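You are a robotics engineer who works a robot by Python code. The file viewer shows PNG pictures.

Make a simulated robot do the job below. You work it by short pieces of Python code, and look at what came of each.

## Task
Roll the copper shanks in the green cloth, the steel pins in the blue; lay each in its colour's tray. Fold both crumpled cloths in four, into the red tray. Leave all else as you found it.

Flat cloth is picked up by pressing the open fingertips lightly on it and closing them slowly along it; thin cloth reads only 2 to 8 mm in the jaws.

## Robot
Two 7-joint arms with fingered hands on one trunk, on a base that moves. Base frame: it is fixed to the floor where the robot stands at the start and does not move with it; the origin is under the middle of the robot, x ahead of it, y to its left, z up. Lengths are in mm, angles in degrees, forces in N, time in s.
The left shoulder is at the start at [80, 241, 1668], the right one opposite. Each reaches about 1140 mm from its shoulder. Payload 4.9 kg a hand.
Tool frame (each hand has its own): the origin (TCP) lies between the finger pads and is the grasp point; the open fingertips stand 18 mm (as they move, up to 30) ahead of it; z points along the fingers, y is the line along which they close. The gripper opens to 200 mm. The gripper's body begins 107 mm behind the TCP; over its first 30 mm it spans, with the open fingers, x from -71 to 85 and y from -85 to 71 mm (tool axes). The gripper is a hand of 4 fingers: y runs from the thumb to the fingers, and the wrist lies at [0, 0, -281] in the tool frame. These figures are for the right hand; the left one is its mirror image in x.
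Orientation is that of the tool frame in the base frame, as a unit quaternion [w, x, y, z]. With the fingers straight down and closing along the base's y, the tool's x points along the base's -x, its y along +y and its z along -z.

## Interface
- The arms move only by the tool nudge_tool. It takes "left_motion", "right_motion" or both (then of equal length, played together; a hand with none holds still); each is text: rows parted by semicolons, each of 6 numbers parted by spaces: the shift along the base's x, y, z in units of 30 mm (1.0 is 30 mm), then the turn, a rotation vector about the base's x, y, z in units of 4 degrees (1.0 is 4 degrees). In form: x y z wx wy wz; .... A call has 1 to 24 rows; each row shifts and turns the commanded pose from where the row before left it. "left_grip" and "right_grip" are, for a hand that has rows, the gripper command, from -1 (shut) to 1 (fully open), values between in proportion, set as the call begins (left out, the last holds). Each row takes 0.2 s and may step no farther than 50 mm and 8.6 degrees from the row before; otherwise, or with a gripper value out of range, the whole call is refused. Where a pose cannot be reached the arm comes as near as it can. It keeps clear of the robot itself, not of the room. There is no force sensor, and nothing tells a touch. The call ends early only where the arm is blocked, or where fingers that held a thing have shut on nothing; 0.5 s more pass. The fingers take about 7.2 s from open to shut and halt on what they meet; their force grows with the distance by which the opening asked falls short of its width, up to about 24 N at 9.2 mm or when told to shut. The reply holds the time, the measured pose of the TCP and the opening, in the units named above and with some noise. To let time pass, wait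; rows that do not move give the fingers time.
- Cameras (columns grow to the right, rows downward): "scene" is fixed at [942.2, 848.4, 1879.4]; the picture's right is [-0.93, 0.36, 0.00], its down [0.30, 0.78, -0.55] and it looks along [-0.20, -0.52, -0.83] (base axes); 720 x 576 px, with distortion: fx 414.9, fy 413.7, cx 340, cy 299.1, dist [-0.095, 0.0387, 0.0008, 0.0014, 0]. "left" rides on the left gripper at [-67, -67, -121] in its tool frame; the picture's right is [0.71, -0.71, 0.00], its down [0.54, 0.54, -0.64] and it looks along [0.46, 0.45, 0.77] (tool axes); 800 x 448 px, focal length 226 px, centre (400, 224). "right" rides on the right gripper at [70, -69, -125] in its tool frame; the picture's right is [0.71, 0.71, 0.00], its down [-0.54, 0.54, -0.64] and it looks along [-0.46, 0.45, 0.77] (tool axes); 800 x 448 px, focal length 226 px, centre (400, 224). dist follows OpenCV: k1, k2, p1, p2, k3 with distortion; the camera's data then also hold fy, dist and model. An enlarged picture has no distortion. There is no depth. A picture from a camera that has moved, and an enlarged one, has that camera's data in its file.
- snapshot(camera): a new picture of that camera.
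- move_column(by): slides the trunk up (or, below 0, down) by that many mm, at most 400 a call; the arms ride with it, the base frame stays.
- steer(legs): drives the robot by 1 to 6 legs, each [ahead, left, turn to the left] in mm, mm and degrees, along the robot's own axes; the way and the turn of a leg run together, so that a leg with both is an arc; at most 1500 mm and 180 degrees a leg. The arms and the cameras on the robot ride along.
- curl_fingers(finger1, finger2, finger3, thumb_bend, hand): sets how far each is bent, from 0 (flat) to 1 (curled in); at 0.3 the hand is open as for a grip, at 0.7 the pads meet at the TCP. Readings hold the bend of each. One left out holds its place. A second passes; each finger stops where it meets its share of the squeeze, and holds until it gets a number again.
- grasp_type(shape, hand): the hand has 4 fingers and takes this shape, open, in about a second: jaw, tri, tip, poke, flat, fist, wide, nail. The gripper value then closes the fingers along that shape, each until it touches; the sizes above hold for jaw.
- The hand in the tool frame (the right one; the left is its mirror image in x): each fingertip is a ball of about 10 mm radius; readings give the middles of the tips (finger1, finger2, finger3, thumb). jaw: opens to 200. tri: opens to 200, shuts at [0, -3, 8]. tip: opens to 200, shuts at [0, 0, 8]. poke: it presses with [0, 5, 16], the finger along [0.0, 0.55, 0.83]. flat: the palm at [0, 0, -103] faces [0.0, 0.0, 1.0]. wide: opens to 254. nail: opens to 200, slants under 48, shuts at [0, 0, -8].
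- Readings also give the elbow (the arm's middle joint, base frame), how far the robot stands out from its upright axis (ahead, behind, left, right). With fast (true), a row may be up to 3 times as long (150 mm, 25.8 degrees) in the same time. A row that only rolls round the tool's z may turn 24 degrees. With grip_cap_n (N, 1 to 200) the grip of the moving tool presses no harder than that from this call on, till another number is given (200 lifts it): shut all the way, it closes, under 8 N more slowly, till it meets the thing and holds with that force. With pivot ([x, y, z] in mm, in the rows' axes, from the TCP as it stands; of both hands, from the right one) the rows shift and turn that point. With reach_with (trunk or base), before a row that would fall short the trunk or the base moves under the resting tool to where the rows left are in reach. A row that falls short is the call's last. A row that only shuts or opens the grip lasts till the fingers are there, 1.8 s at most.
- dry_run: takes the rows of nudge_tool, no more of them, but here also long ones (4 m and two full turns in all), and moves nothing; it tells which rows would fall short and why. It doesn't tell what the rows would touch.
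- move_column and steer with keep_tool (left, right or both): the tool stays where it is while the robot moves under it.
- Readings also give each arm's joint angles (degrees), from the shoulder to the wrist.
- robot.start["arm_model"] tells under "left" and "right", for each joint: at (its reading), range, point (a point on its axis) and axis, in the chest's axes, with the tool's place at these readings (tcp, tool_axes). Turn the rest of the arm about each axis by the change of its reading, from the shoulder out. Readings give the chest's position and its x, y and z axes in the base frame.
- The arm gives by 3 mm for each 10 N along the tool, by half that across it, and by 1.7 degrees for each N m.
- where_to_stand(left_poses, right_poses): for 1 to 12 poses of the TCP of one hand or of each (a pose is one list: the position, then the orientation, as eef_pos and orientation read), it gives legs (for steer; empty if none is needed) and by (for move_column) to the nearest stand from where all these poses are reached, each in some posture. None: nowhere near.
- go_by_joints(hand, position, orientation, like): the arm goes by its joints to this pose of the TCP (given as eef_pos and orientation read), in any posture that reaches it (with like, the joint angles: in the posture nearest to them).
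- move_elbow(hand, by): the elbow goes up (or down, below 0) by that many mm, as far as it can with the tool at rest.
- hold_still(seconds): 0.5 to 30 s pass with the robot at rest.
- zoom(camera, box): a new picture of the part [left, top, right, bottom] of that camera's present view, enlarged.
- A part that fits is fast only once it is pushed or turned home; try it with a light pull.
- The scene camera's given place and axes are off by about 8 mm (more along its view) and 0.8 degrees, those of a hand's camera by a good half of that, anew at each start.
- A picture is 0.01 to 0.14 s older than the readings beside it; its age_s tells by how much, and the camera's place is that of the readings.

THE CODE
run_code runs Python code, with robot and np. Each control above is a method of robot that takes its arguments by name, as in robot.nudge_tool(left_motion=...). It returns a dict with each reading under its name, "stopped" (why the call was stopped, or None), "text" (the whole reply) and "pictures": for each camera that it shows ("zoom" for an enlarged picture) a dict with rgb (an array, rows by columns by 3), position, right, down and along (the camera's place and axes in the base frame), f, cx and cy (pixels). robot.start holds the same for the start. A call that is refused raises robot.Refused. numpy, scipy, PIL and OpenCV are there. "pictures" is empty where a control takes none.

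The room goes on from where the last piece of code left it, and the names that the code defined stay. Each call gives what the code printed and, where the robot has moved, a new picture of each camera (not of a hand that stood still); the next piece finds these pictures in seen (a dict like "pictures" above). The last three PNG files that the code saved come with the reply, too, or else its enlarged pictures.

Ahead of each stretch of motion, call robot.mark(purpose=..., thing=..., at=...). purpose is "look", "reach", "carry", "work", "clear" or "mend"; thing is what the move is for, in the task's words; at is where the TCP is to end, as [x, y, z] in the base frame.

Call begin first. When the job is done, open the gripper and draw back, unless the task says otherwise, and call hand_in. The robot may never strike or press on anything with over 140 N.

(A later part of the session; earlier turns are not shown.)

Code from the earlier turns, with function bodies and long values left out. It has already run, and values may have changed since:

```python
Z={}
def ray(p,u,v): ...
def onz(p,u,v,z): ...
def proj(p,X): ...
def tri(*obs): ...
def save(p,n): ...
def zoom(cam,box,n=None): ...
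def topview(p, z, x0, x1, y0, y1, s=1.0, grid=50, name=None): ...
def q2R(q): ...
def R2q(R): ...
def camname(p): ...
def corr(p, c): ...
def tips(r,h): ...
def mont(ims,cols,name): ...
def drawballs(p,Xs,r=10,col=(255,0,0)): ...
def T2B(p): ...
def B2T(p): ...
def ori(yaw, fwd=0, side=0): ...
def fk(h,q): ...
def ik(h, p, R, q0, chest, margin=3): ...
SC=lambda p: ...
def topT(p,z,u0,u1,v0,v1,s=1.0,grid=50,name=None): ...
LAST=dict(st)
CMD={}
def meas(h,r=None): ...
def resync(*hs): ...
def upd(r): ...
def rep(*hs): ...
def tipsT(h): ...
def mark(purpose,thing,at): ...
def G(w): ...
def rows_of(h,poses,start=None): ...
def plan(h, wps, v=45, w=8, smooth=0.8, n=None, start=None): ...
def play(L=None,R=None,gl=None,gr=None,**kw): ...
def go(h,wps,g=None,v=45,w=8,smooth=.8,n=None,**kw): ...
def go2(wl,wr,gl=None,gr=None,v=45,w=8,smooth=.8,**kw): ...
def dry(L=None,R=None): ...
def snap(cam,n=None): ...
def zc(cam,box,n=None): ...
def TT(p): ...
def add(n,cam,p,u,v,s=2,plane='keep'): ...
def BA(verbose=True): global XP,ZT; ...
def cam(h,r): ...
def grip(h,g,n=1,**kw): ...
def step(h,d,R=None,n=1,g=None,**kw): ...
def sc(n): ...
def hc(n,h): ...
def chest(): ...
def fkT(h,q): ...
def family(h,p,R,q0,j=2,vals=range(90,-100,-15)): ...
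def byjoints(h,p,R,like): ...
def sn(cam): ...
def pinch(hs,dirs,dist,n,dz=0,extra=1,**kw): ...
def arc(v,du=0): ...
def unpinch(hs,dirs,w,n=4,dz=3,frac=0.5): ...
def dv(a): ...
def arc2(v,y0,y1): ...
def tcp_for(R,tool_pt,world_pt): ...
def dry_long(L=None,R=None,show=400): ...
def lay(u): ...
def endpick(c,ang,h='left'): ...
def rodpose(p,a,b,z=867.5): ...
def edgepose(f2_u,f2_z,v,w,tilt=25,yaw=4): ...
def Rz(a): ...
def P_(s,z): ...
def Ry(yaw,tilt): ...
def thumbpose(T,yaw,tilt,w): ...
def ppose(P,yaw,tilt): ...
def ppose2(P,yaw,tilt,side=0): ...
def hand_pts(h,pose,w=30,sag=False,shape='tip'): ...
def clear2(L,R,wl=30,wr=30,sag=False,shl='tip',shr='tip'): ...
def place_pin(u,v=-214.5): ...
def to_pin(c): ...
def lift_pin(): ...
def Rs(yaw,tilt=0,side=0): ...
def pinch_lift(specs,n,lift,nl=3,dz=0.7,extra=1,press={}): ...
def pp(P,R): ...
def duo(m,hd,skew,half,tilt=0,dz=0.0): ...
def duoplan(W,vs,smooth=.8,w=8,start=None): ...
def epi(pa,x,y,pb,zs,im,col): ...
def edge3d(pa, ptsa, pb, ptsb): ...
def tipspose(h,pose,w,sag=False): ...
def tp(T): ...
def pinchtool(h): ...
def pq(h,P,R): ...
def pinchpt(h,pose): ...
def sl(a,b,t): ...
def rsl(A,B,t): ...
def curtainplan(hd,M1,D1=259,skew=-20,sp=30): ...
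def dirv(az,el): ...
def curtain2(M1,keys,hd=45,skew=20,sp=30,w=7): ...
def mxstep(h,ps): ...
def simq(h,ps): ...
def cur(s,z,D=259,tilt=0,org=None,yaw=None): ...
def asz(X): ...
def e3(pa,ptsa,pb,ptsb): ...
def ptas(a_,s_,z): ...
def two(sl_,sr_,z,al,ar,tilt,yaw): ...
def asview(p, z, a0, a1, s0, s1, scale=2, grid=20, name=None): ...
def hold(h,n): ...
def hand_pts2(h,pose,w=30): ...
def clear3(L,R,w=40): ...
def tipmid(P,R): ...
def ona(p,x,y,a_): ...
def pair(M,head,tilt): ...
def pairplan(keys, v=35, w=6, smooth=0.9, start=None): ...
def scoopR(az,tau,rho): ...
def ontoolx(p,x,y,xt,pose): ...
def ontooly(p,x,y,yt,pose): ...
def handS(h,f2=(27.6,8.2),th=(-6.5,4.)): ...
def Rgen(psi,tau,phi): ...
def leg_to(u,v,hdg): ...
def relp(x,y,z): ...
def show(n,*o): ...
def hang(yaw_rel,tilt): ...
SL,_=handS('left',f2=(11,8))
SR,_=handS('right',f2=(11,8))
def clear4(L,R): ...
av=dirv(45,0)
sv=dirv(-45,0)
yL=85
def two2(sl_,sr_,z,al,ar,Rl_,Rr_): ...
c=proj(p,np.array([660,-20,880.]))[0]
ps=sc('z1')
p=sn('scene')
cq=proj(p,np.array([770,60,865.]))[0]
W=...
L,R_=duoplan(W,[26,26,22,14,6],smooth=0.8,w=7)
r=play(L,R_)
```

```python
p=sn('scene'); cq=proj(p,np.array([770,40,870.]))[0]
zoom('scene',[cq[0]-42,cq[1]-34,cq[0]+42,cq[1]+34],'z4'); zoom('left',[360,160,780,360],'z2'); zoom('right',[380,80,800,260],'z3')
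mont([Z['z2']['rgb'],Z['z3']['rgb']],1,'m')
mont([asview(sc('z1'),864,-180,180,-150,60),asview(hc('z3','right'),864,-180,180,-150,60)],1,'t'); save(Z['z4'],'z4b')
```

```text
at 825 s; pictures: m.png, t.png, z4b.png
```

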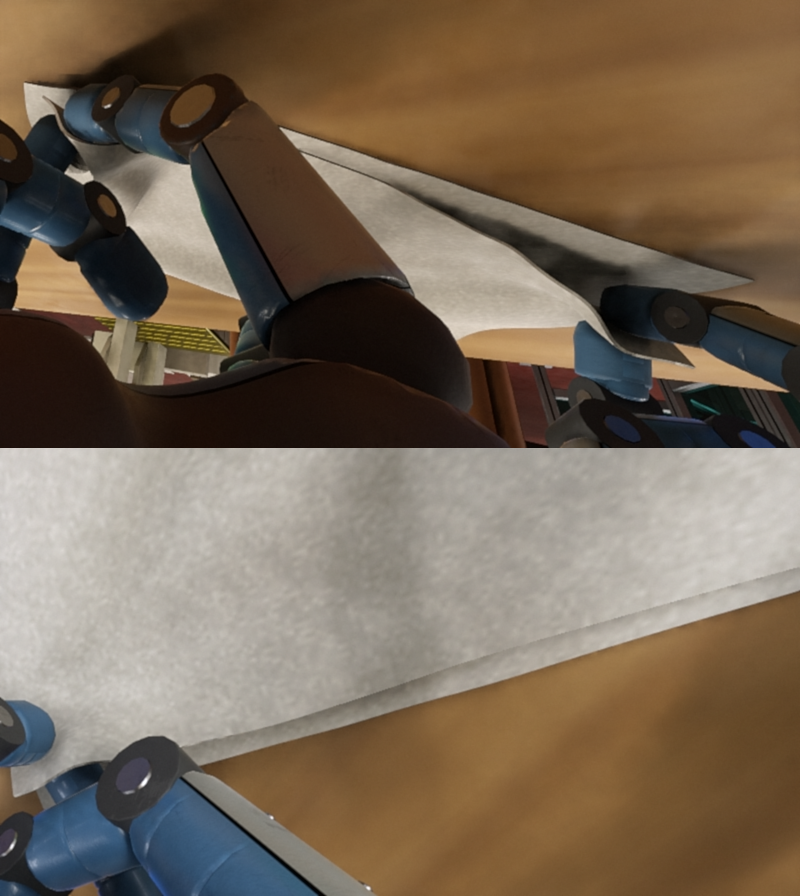

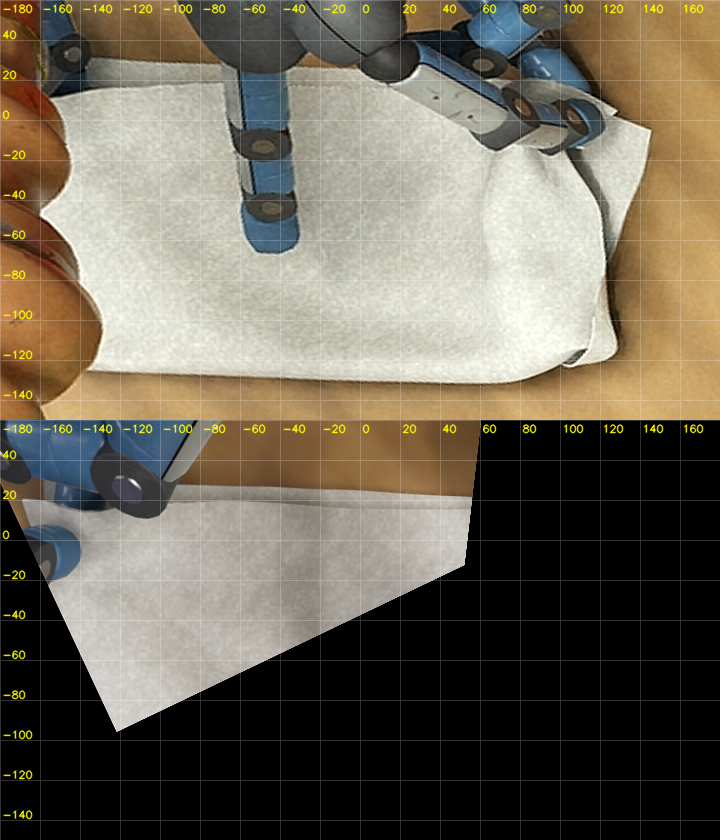

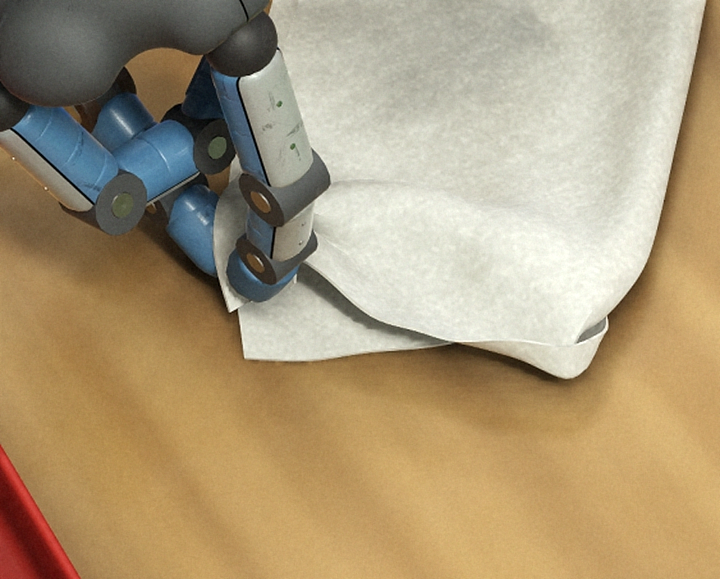

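```python
a,b=two2(9,5,882,122,-142,Ry(104,22),Ry(-25,-20))
L=plan('left',[a],v=4,n=3);R_=plan('right',[b],v=4,n=3)
play(L,R_)
pl0,Rl0=CMD['left'];pr0,Rr0=CMD['right']
toe,ln=12,6.5
RL2=Rs(45-toe,0,-ln);RR2=Rs(45+toe,0,ln)
wl=[(pl0+sv*6+av*3+[0,0,6],Rl0,7),(pl0+sv*8+av*4+[0,0,35],Rl0,18),(ptas(75,-125,985),RL2,32)]
wr=[(pr0+sv*6+[0,0,6],Rr0,7),(pr0+sv*7+[0,0,35],Rr0,18),(ptas(-75,45,985),RR2,32)]
n=max(len(plan('left',wl)),len(plan('right',wr)))
L=plan('left',wl,n=n); R_=plan('right',wr,n=n)
SL,_=handS('left',f2=(30,8),th=(-30,8));SR,_=handS('right',f2=(30,8),th=(-30,8))
print(len(L),clear4(L,R_),mxstep('left',L),mxstep('right',R_))
r=robot.dry_run(left_motion=rows_of('left',L),right_motion=rows_of('right',R_)); print(r['text'][:200])
assert r['text'].startswith('every') and min(clear4(L,R_))>12
mark('clear','white cloth',L[-1][0])
r=upd(robot.curl_fingers(finger2=0.62,thumb_bend=0.62,hand='left'))
r=upd(robot.curl_fingers(finger2=0.62,thumb_bend=0.62,hand='right')); rep()
r=play(L,R_); rep()
zoom('scene',[c[0]-100,c[1]-80,c[0]+100,c[1]+80],'z1')
```

```text
15 [80, 81, 81, 76, 66, 60, 59, 57, 53, 39, 34, 38, 50, 64, 74] (np.float64(16.3), np.float64(7.4)) (np.float64(13.0), np.float64(7.9))
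every row is in reach
left fingertips at the last pose, as now bent (base frame): [[631.0, 229.0, 1038.0], [663.0, 212.0, 977.0], [551.0, 310.0, 981.0], [649.0, 200.0, 979.0]]
right fingertips at the 
left p [810.3   4.4 886.9] err [ 1.4 -0.9 -0.6] rot err [-0.1 -0.1 -0. ] w 59.1 fingers q [7, 66, -105, 66, 69, -89, 170]
   tips [[26.2, -0.2, -57.1], [-0.3, 24.0, 7.0], [146.3, -0.1, -12.1], [0.5, -28.6, 6.4]] bend [1.0, 0.65, 0.0, 0.61]
right p [ 620.  -174.9  888. ] err [ 0.6 -0.9 -1. ] rot err [ 0.  -0.1  0.2] w 60.3 fingers q [50, 66, -119, 104, 79, -72, 83]
   tips [[-26.2, 0.0, -57.3], [-0.1, 19.6, 8.0], [-144.3, 0.5, -11.5], [-0.2, -25.0, 8.4]] bend [1.0, 0.66, 0.0, 0.68]
left p [681.4  70.7 984.3] err [ 0.7 -0.7 -0.7] rot err [0.2 0.1 0.1] w 52.9 fingers q [41, 79, -118, 119, 63, -66, 119]
   tips [[26.2, -0.2, -57.1], [0.4, 29.4, 8.2], [146.3, -0.1, -12.1], [0.4, -21.9, 0.8]] bend [1.0, 0.62, 0.0, 0.63]
right p [ 695.3 -155.2  984.2] err [ 0.5 -0.3 -0.8] rot err [-0.4  0.2  0. ] w 56.5 fingers q [43, 80, -115, 111, 77, -70, 15]
   tips [[-26.2, 0.0, -57.3], [0.1, 31.0, 8.1], [-144.3, 0.5, -11.5], [0.6, -24.7, 5.2]] bend [1.0, 0.62, 0.0, 0.62]
at 833 s; pictures: scene, right, left, z1.png
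```

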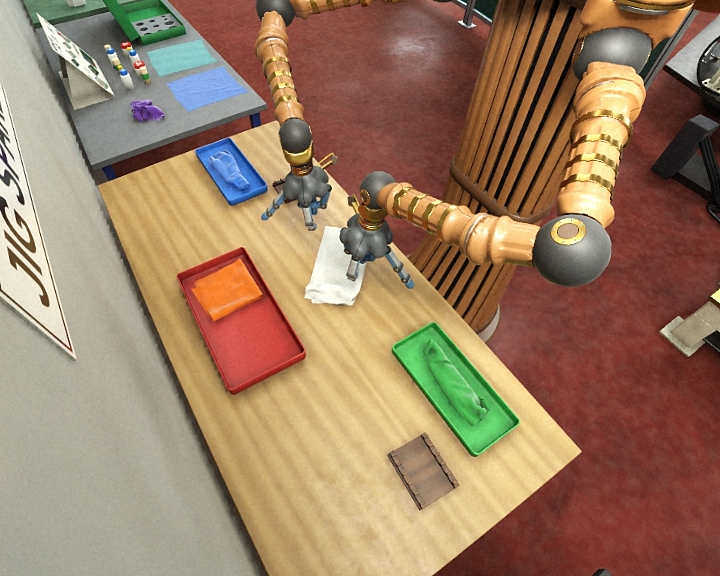

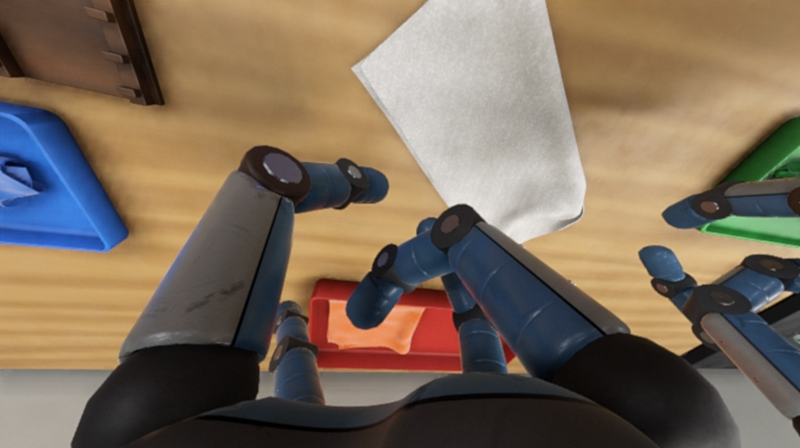

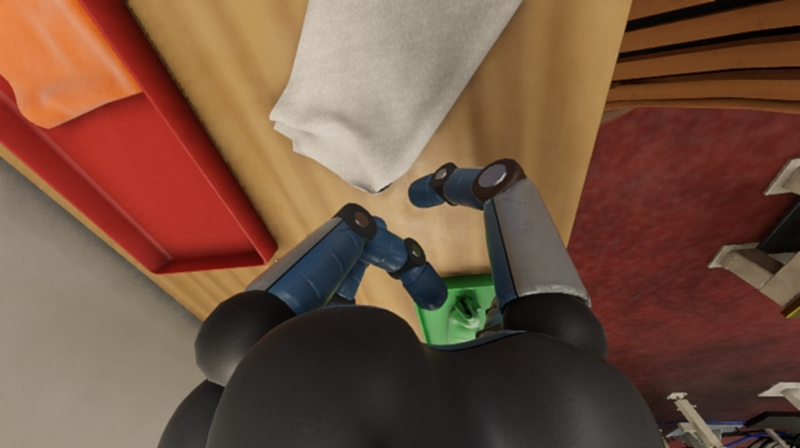

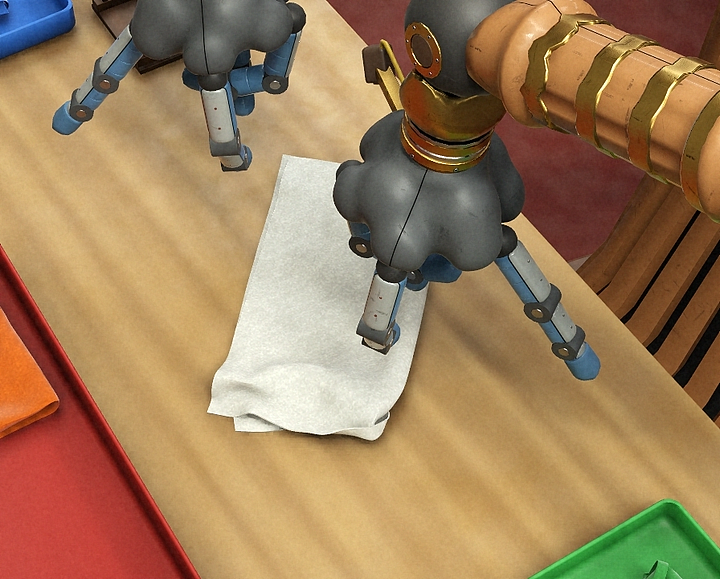

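```python
r=upd(robot.hold_still(seconds=0.5)); rep()
zoom('left',[255,0,530,210],'z2'); zoom('right',[335,0,610,255],'z3'); p=sn('scene'); cq=proj(p,np.array([770,40,870.]))[0]
zoom('scene',[cq[0]-42,cq[1]-34,cq[0]+42,cq[1]+34],'z4')
mont([asview(hc('z2','left'),865,-180,180,-150,60),asview(hc('z3','right'),865,-180,180,-150,60),asview(sc('z1'),865,-180,180,-150,60)],1,'m'); save(Z['z4'],'z4b')
```

```text
left p [681.4  71.1 984.7] err [ 0.8 -0.3 -0.3] rot err [0.2 0.1 0.1] w 51.0 fingers q [41, 79, -118, 119, 63, -66, 119]
   tips [[26.2, -0.2, -57.1], [0.4, 29.4, 8.2], [146.3, -0.1, -12.1], [0.1, -20.5, -0.2]] bend [1.0, 0.62, 0.0, 0.62]
right p [ 695.2 -155.   984.3] err [ 0.4 -0.2 -0.7] rot err [-0.4  0.2  0. ] w 56.5 fingers q [43, 80, -115, 111, 77, -70, 15]
   tips [[-26.2, 0.0, -57.3], [0.1, 31.0, 8.1], [-144.3, 0.5, -11.5], [0.6, -24.7, 5.2]] bend [1.0, 0.62, 0.0, 0.62]
at 834 s; pictures: scene, z4.png, m.png, z4b.png
```

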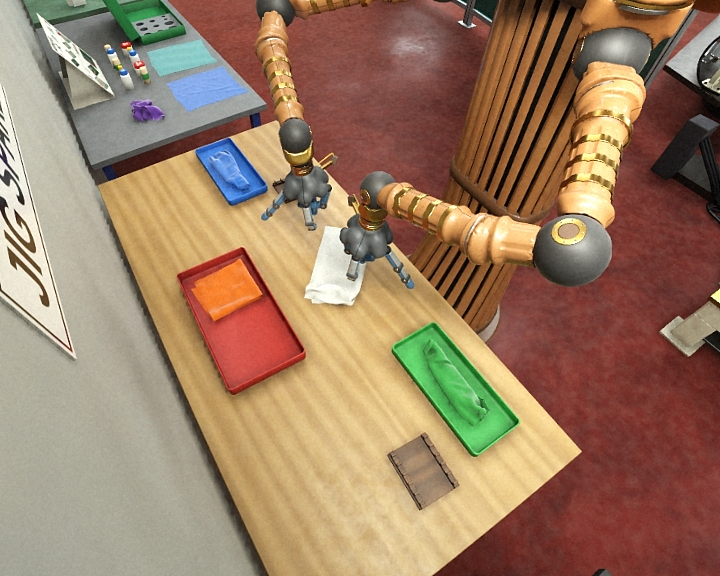

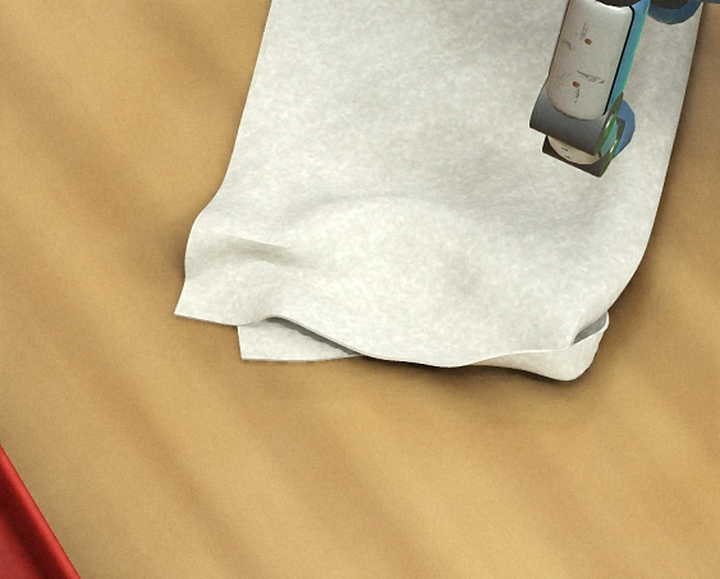

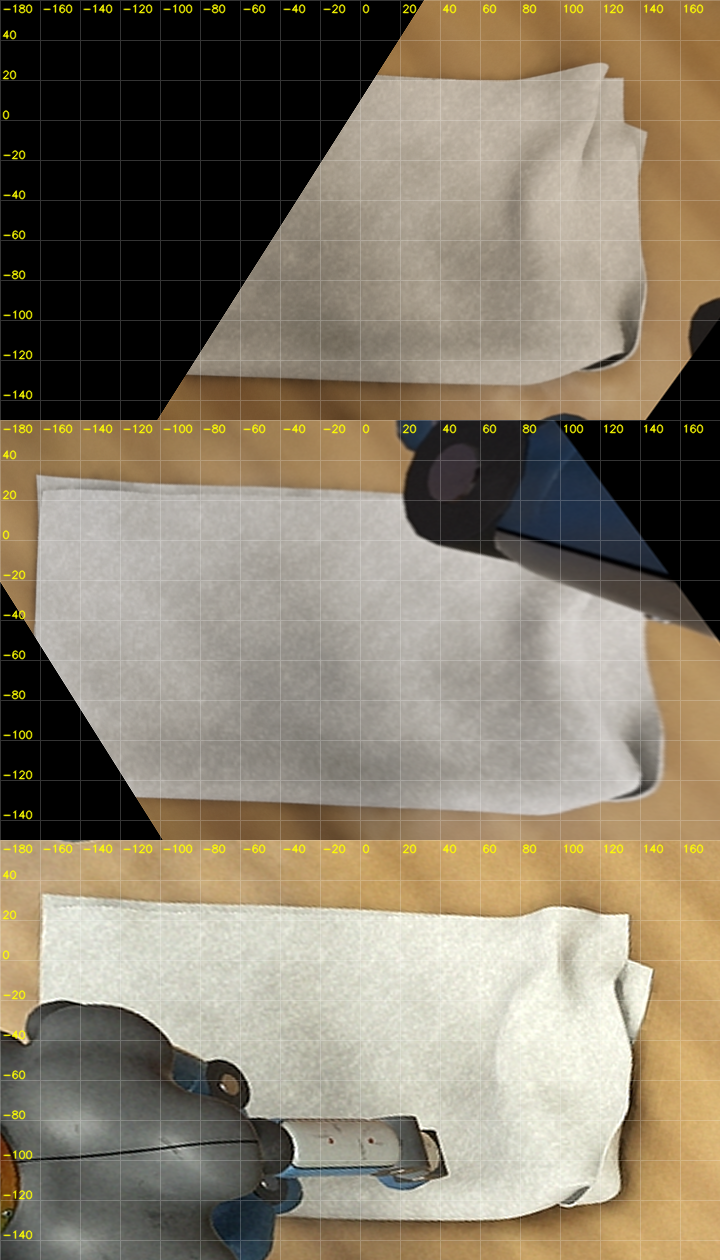

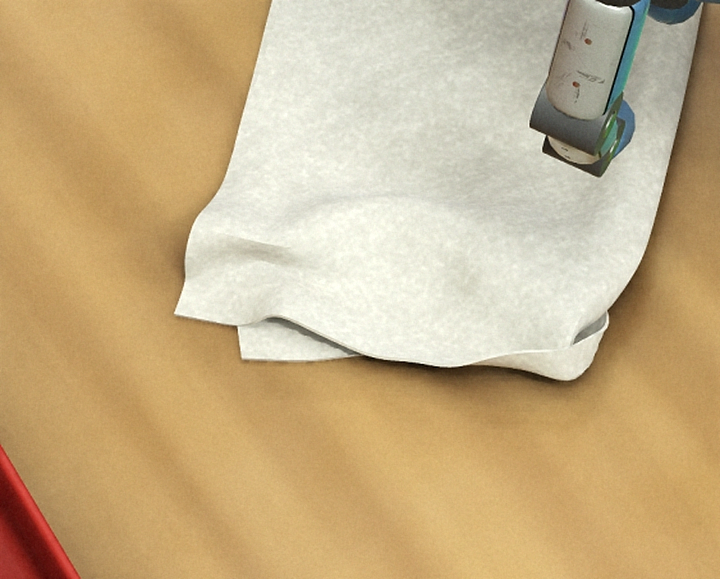

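```python
pl=hc('z2','left');pr=hc('z3','right');ps=sc('z4')
def P_(a_,s_,z=865): return ptas(a_,s_,z)
def tri_as(*o):
    X,e=tri(*[(p_,*proj(p_,P_(a_,s_))[0]) for p_,a_,s_ in o]); return asz(X),e
print('tent',tri_as((pl,122,28),(ps,101,26.5)))
print('top corner',tri_as((pl,131.5,21),(ps,134,23)))
print('low corner',tri_as((pl,143,-6),(ps,146,-4)))
print('crease end',tri_as((pl,111,-125),(ps,101,-123),(pr,124,-129)))
print('edge',tri_as((pl,143,-80),(ps,133,-80),(pr,150,-85)))
print(asz([pl['position'],pr['position'],ps['position']]))
zoom('left',[260,90,400,200],'z5'); zoom('right',[490,160,600,250],'z6')
```

```text
tent (array([[113.1,  21.1, 882.8]]), [0.8, 0.8])
top corner (array([[132.8,  22.8, 862.7]]), [0.8, 0.8])
low corner (array([[144.6,  -4.3, 862.4]]), [0.9, 0.9])
crease end (array([[ 108.1, -123.1,  876.5]]), [2.2, 1.1, 2.5])
edge (array([[138.4, -81. , 874. ]]), [0.9, 0.5, 0.7])
[[  -8.6  -84.2 1126.1]
 [-149.4    9.1 1111.6]
 [ 765.3 -228.4 1868.2]]
at 834 s; pictures: z5.png, z6.png
```

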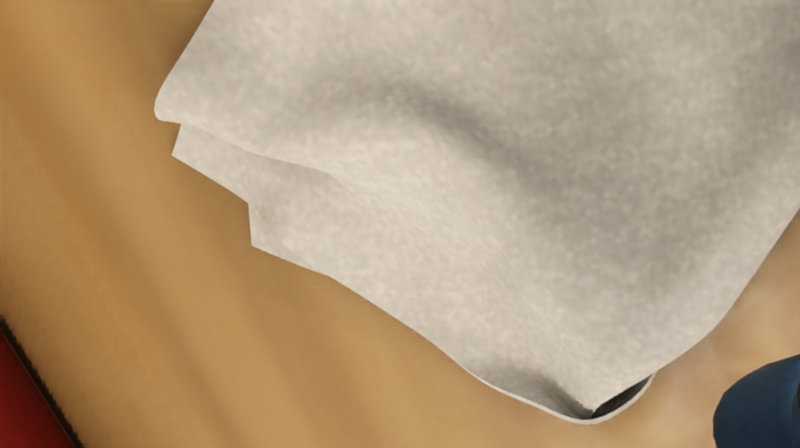

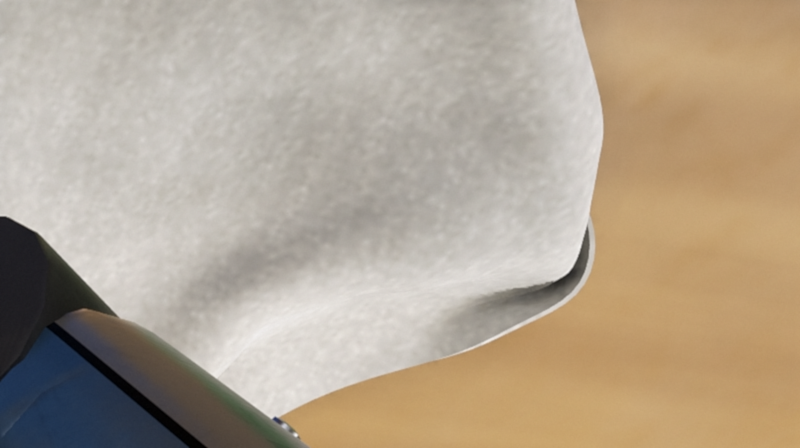

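```python
mark('reach','white cloth middle line',ptas(-6,14,880))
r=upd(robot.curl_fingers(thumb_bend=0.58,hand='left')); print(LAST['left_fingertips'][3],LAST['left_bend'])
r=upd(robot.curl_fingers(thumb_bend=0.59,hand='right')); print(LAST['left_fingertips'][3],LAST['left_bend'],LAST['right_fingertips'][3],LAST['right_bend'])
a2=-7
wl=[pp(ptas(20,-135,945),RL2),pp(ptas(a2,-130,912),RL2)];wr=[pp(ptas(-30,30,945),RR2),pp(ptas(a2,24,912),RR2)]
L=plan('left',wl,n=9,v=12);R_=plan('right',wr,n=9,v=12)
print(clear4(L,R_))
r=robot.dry_run(left_motion=rows_of('left',L),right_motion=rows_of('right',R_)); assert r['text'].startswith('every')
r=play(L,R_); rep()
```

```text
[0.0, -33.9, 0.7] [1.0, 0.62, 0.0, 0.56]
[-0.4, -42.3, 8.6] [1.0, 0.62, 0.0, 0.57] [-0.4, -36.8, 8.7] [1.0, 0.62, 0.0, 0.59]
[69, 63, 57, 56, 57, 57, 49, 43, 42]
left p [619.6  17.2 921.2] err [ 1.1 -0.7 -0.7] rot err [0.2 0.1 0.1] w 67.1 fingers q [36, 71, -123, 119, 52, -68, 129]
   tips [[26.2, -0.2, -57.1], [0.4, 29.4, 8.2], [146.3, -0.1, -12.1], [-0.4, -42.3, 8.6]] bend [1.0, 0.62, 0.0, 0.57]
right p [729.5 -92.9 921.6] err [ 0.5 -0.4 -0.3] rot err [0.1 0.1 0.1] w 64.1 fingers q [33, 74, -115, 98, 75, -67, 13]
   tips [[-26.2, 0.0, -57.3], [0.1, 31.0, 8.1], [-144.3, 0.5, -11.5], [-0.4, -36.8, 8.7]] bend [1.0, 0.62, 0.0, 0.59]
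at 838 s; pictures: scene, right, left
```

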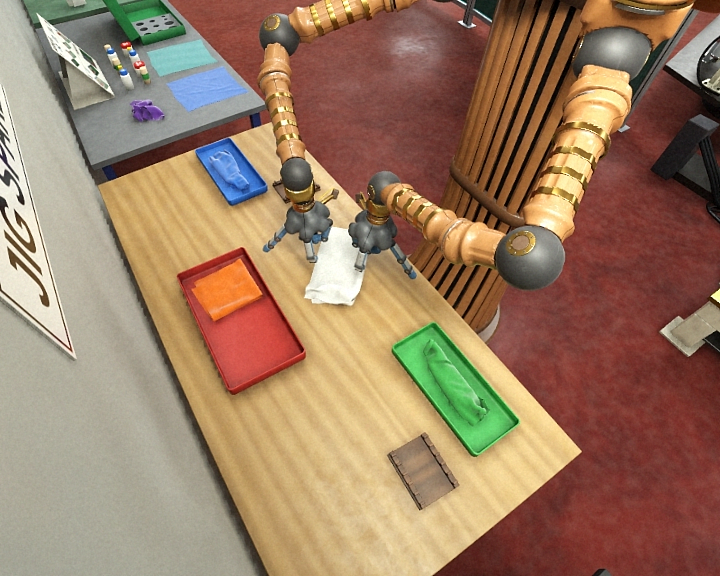

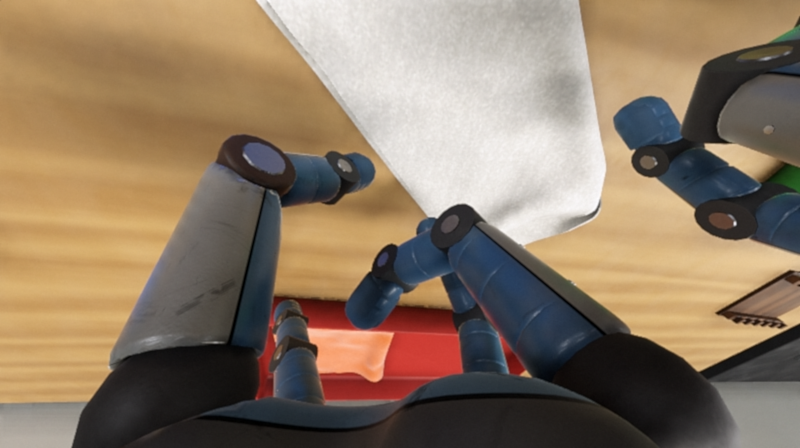

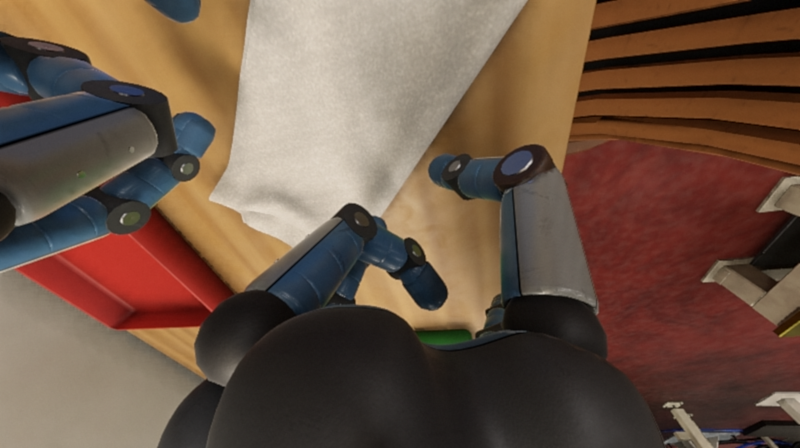

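```python
a2=-6
def midtool(h): t=np.array(LAST[h+'_fingertips']); return (t[1]+t[3])/2
el=meas('left')[0]-CMD['left'][0]; er=meas('right')[0]-CMD['right'][0]
fl_=tcp_for(RL2,midtool('left'),ptas(a2,-117,871.4))-el; fr_=tcp_for(RR2,midtool('right'),ptas(a2,10.5,871.2))-er
L=plan('left',[(fl_+[0,0,15],RL2,12),(fl_,RL2,5)],n=8);R_=plan('right',[(fr_+[0,0,15],RR2,12),(fr_,RR2,5)],n=8)
print(clear4(L,R_)); assert min(clear4(L,R_))>3
r=robot.dry_run(left_motion=rows_of('left',L),right_motion=rows_of('right',R_)); assert r['text'].startswith('every')
mark('reach','white cloth middle line',fr_)
r=play(L,R_); rep(); print(asz(tipsT('left')),asz(tipsT('right')))
p=sn('scene'); cc=proj(p,ptas(a2,-53,930))[0]
zoom('scene',[cc[0]-70,cc[1]-46,cc[0]+70,cc[1]+66],'z1')
```

```text
[37, 30, 22, 16, 14, 13, 13, 13]
left p [633.9  13.2 880.5] err [ 1.1 -0.3  0. ] rot err [0.2 0.1 0.1] w 67.1 fingers q [34, 68, -124, 112, 51, -65, 126]
   tips [[26.2, -0.2, -57.1], [0.4, 29.4, 8.2], [146.3, -0.1, -12.1], [-0.4, -42.3, 8.6]] bend [1.0, 0.62, 0.0, 0.57]
right p [721.9 -78.8 880.8] err [1.  0.4 0.9] rot err [0.1 0.  0.1] w 63.9 fingers q [31, 70, -116, 95, 72, -65, 13]
   tips [[-26.2, 0.0, -57.3], [0.5, 29.5, 8.0], [-144.3, 0.5, -11.5], [-0.4, -36.8, 8.7]] bend [1.0, 0.62, 0.0, 0.59]
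[[   7.3 -148.6  934.4]
 [  29.5 -110.4  872.3]
 [  31.  -260.5  876.4]
 [ -40.9 -124.3  872. ]] [[  4.7  42.3 934.7]
 [ 26.5   2.9 872.9]
 [ 28.7 151.8 875.8]
 [-38.2  17.6 872.1]]
at 840 s; pictures: scene, right, left, z1.png
```

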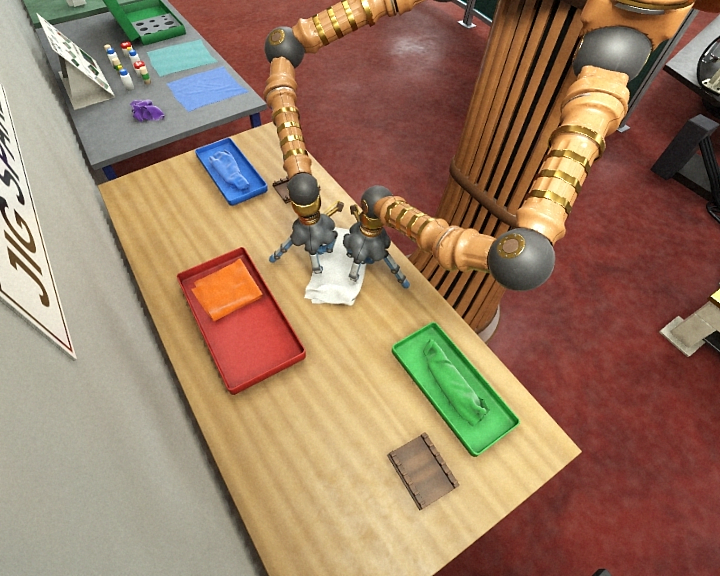

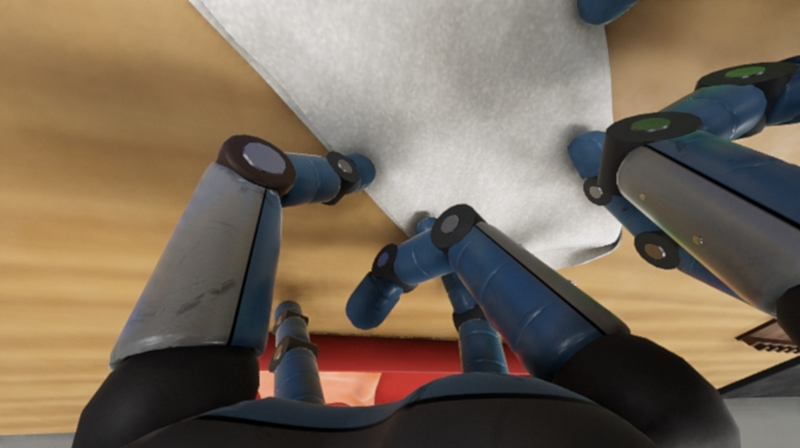

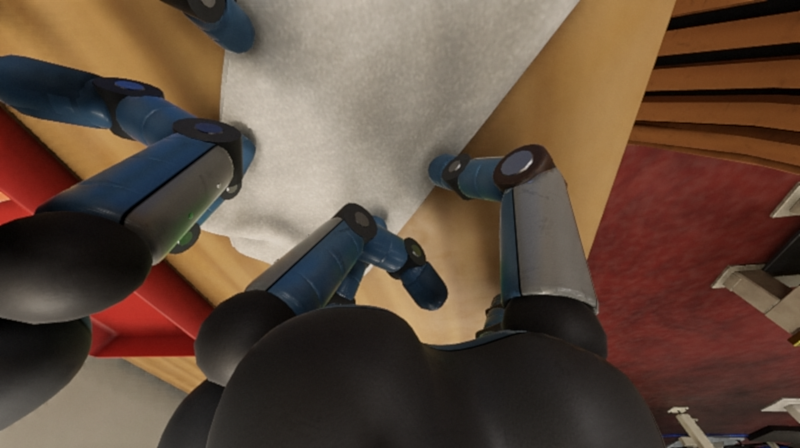

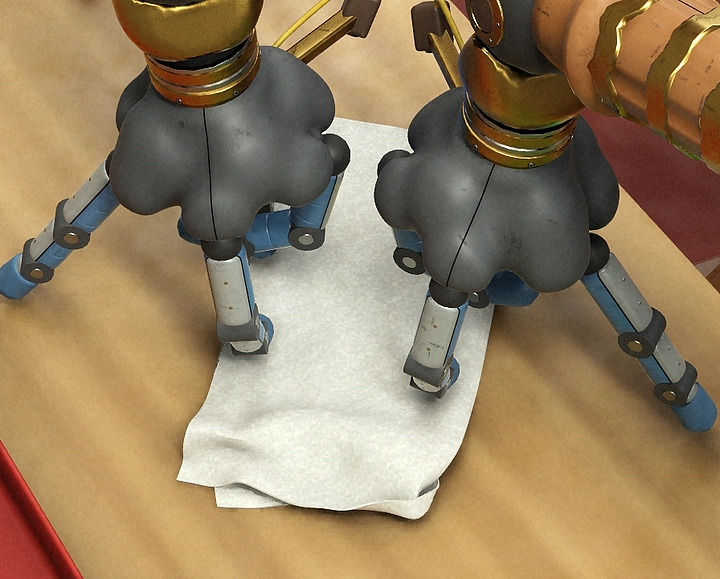

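```python
play([(CMD['left'][0]-[0,0,1.0],RL2)],[(CMD['right'][0]-[0,0,0.6],RR2)])
mark('work','white cloth',CMD['right'][0])
r=upd(robot.curl_fingers(finger2=0.71,thumb_bend=0.705,hand='left')); print(LAST['left_fingertips'])
r=upd(robot.curl_fingers(finger2=0.71,thumb_bend=0.705,hand='right')); print(LAST['left_fingertips'],LAST['right_fingertips'])
r=upd(robot.hold_still(seconds=2.0)); rep()
ims=[zoom('right',[540,20,700,160])['rgb'],zoom('left',[350,150,460,240])['rgb'],zoom('left',[170,80,290,170])['rgb'],zoom('right',[360,165,470,250])['rgb']]
mont(ims,2,'m')
zoom('scene',[cc[0]-70,cc[1]-46,cc[0]+70,cc[1]+66],'z1')
```

```text
[[26.2, -0.2, -57.1], [-0.4, 24.5, 7.4], [146.3, -0.1, -12.1], [0.5, -31.4, 8.9]]
[[26.2, -0.2, -57.1], [0.5, 17.3, 9.4], [146.3, -0.1, -12.1], [0.0, -26.7, 9.1]] [[-26.2, 0.0, -57.3], [-0.1, 20.4, 8.7], [-144.3, 0.5, -11.5], [-0.5, -24.1, 10.0]]
left p [632.5  12.8 881.4] err [-0.4 -0.7  1.9] rot err [-0.2  0.5  0. ] w 61.8 fingers q [34, 68, -124, 112, 51, -65, 126]
   tips [[26.2, -0.2, -57.1], [0.8, 7.5, 6.9], [146.3, -0.1, -12.1], [-0.3, -27.1, 10.0]] bend [1.0, 0.71, 0.0, 0.68]
right p [722.1 -78.3 881.6] err [1.1 1.  2.3] rot err [ 0.3 -0.2 -0. ] w 54.5 fingers q [31, 70, -116, 95, 72, -65, 13]
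   tips [[-26.2, 0.0, -57.3], [-0.3, 13.3, 9.0], [-144.3, 0.5, -11.5], [0.1, -8.8, 7.2]] bend [1.0, 0.69, 0.0, 0.7]
at 845 s; pictures: scene, right, left, m.png, z1.png
```

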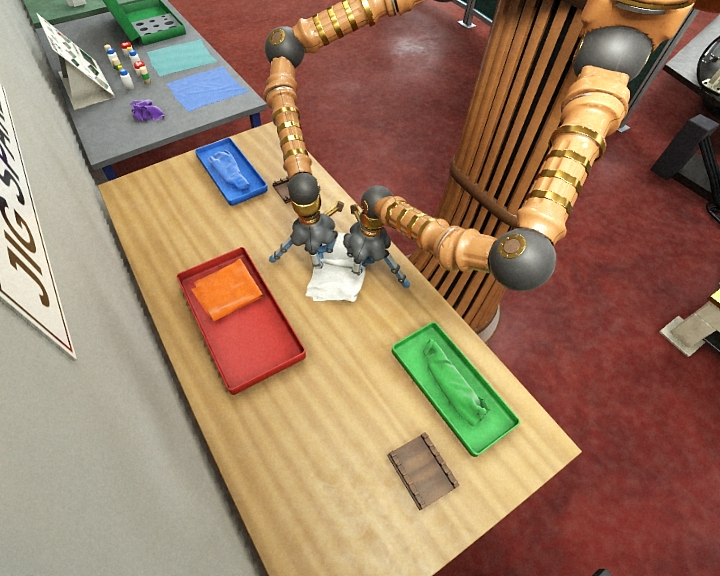

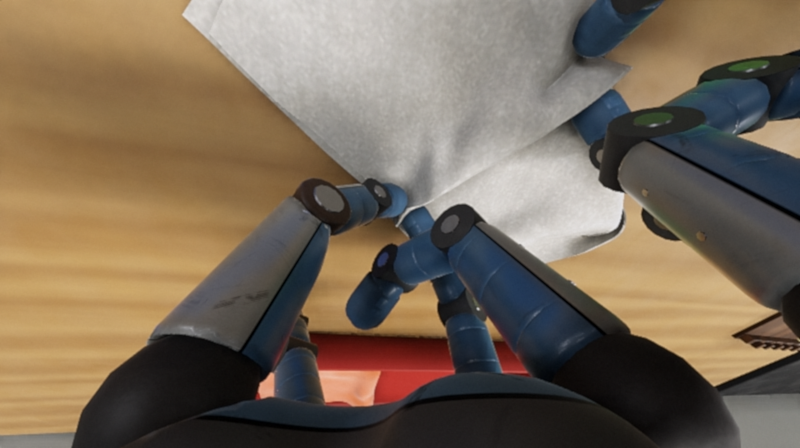

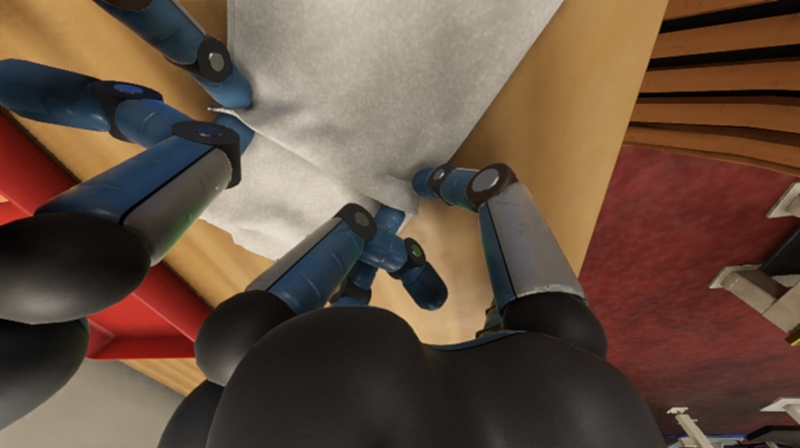

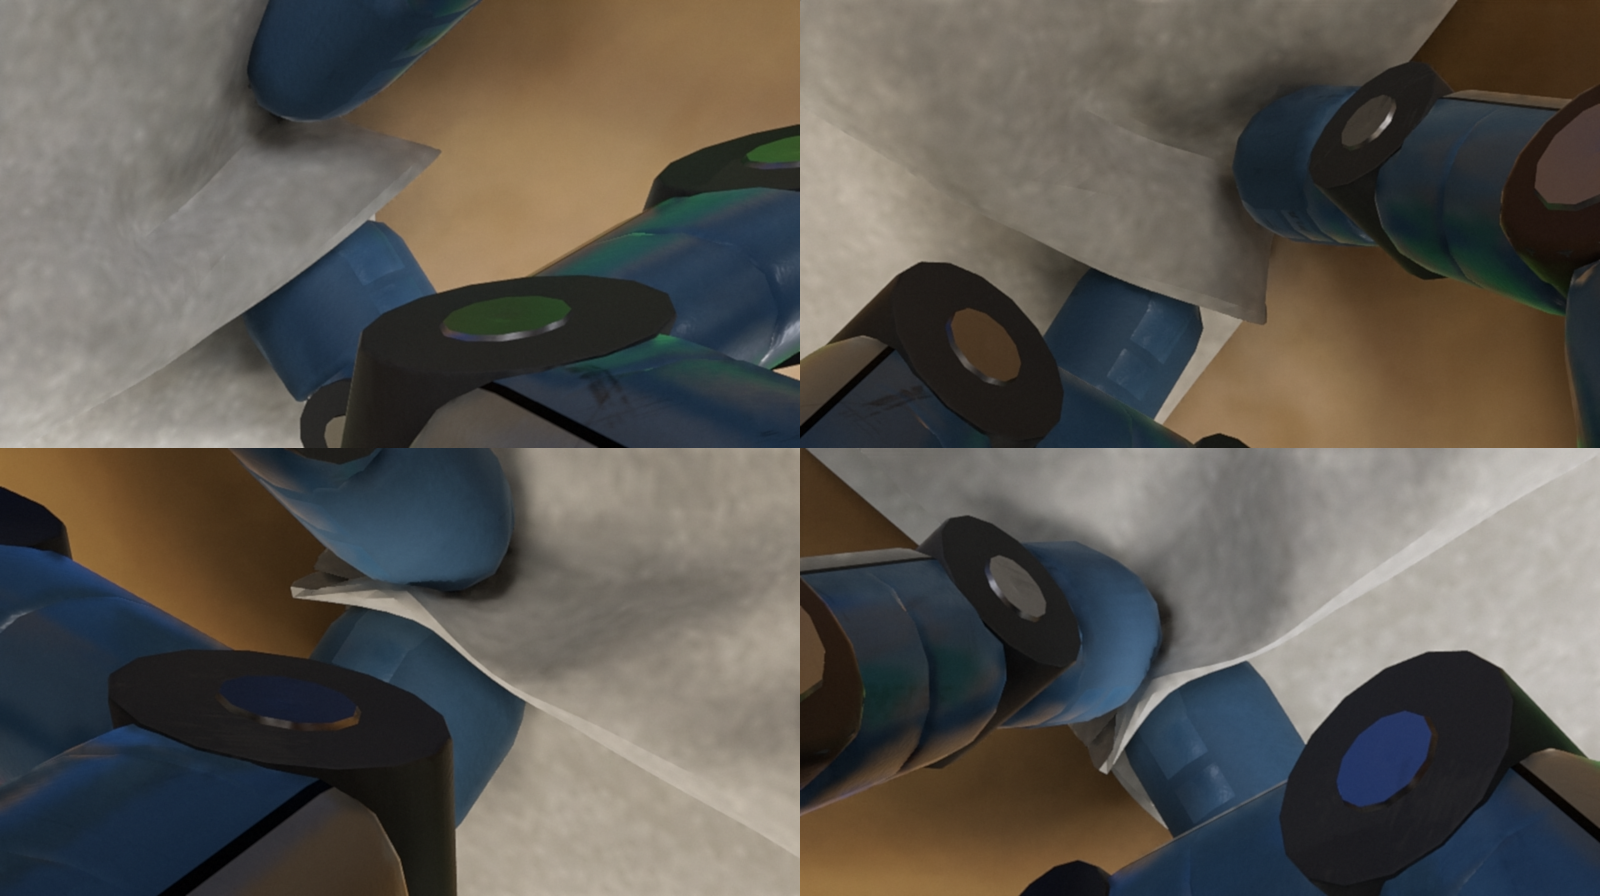

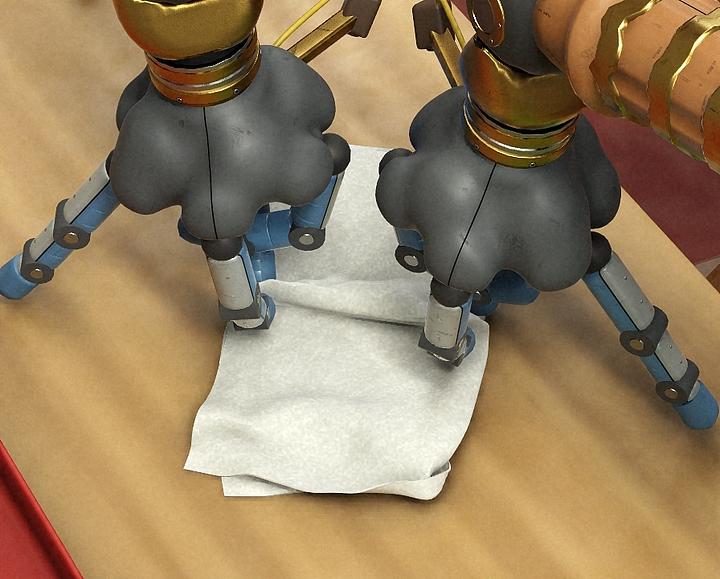

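```python
play([(CMD['left'][0]+[0,0,2.0],RL2)],None); print(LAST['left_fingertips'])
r=upd(robot.curl_fingers(thumb_bend=0.705,hand='left')); print(LAST['left_fingertips'])
r=upd(robot.hold_still(seconds=0.8)); rep()
ims=[zoom('right',[540,20,700,160])['rgb'],zoom('left',[350,150,460,240])['rgb']]
mont(ims,2,'m')
```

```text
[[26.2, -0.2, -57.1], [0.8, 7.5, 6.9], [146.3, -0.1, -12.1], [-0.3, -27.1, 10.0]]
[[26.2, -0.2, -57.1], [0.8, 7.5, 6.9], [146.3, -0.1, -12.1], [-0.7, -14.4, 8.8]]
left p [633.7  13.3 881.8] err [ 0.9 -0.2  0.3] rot err [0.2 0.1 0.1] w 56.2 fingers q [34, 68, -124, 112, 51, -65, 126]
   tips [[26.2, -0.2, -57.1], [0.1, 10.3, 7.7], [146.3, -0.1, -12.1], [-0.1, -10.4, 8.2]] bend [1.0, 0.7, 0.0, 0.7]
right p [722.2 -78.3 881.6] err [1.2 1.  2.3] rot err [ 0.2 -0.2  0.1] w 54.5 fingers q [31, 70, -116, 95, 72, -65, 13]
   tips [[-26.2, 0.0, -57.3], [1.0, 11.9, 9.1], [-144.3, 0.5, -11.5], [0.1, -8.8, 7.2]] bend [1.0, 0.69, 0.0, 0.7]
at 848 s; pictures: scene, left, m.png
```

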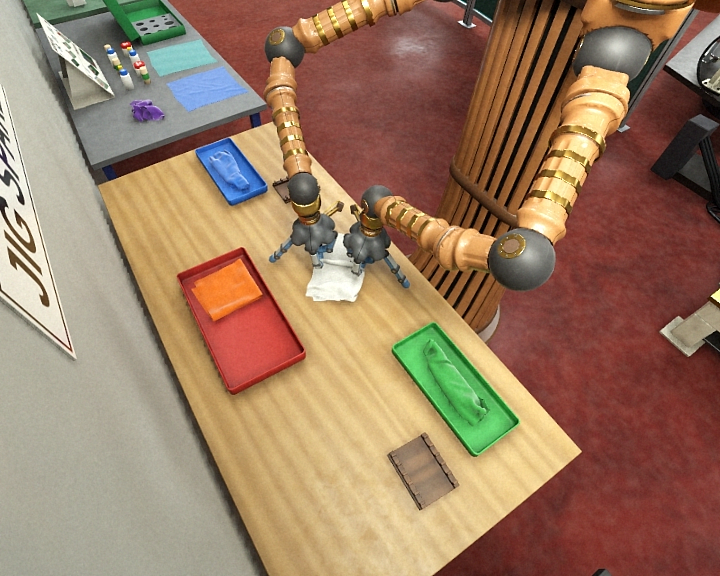

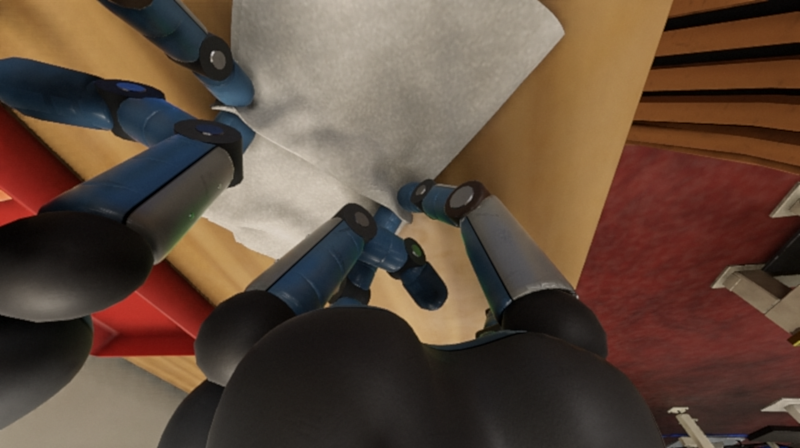

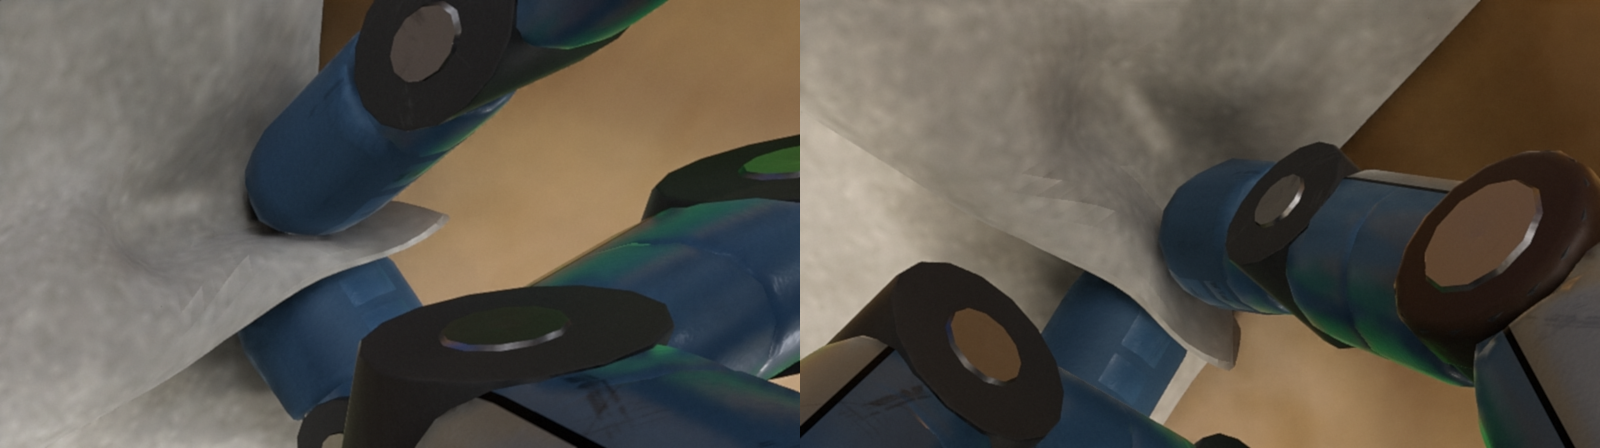

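```python
pl0=CMD['left'][0];pr0=CMD['right'][0]; dzl=pr0[2]-pl0[2]
zs=[4,11,22,38,57,78,100,122,143,161,174,181]
L=[(pl0+[0,0,z+dzl*min(1,z/40)],RL2) for z in zs];R_=[(pr0+[0,0,z],RR2) for z in zs]
r=robot.dry_run(left_motion=rows_of('left',L),right_motion=rows_of('right',R_)); assert r['text'].startswith('every')
mark('work','white cloth',R_[-1][0])
r=play(L,R_); rep()
p=sn('scene'); cc=proj(p,ptas(a2,-53,1000))[0]
zoom('scene',[cc[0]-70,cc[1]-56,cc[0]+70,cc[1]+56],'z1')
```

```text
left p [ 633.7   13.2 1060.2] err [ 0.8 -0.3 -0.1] rot err [0.2 0.1 0.1] w 56.0 fingers q [36, 81, -110, 128, 66, -75, 130]
   tips [[26.2, -0.2, -57.1], [-0.1, 10.8, 8.1], [146.3, -0.1, -12.1], [-0.1, -10.4, 8.2]] bend [1.0, 0.7, 0.0, 0.7]
right p [ 721.5  -79.7 1059.2] err [ 0.5 -0.4 -1.1] rot err [ 0.2 -0.   0.1] w 54.5 fingers q [34, 83, -106, 109, 84, -75, 19]
   tips [[-26.2, 0.0, -57.3], [0.3, 12.4, 8.9], [-144.3, 0.5, -11.5], [0.1, -8.8, 7.2]] bend [1.0, 0.69, 0.0, 0.7]
at 852 s; pictures: scene, right, left, z1.png
```

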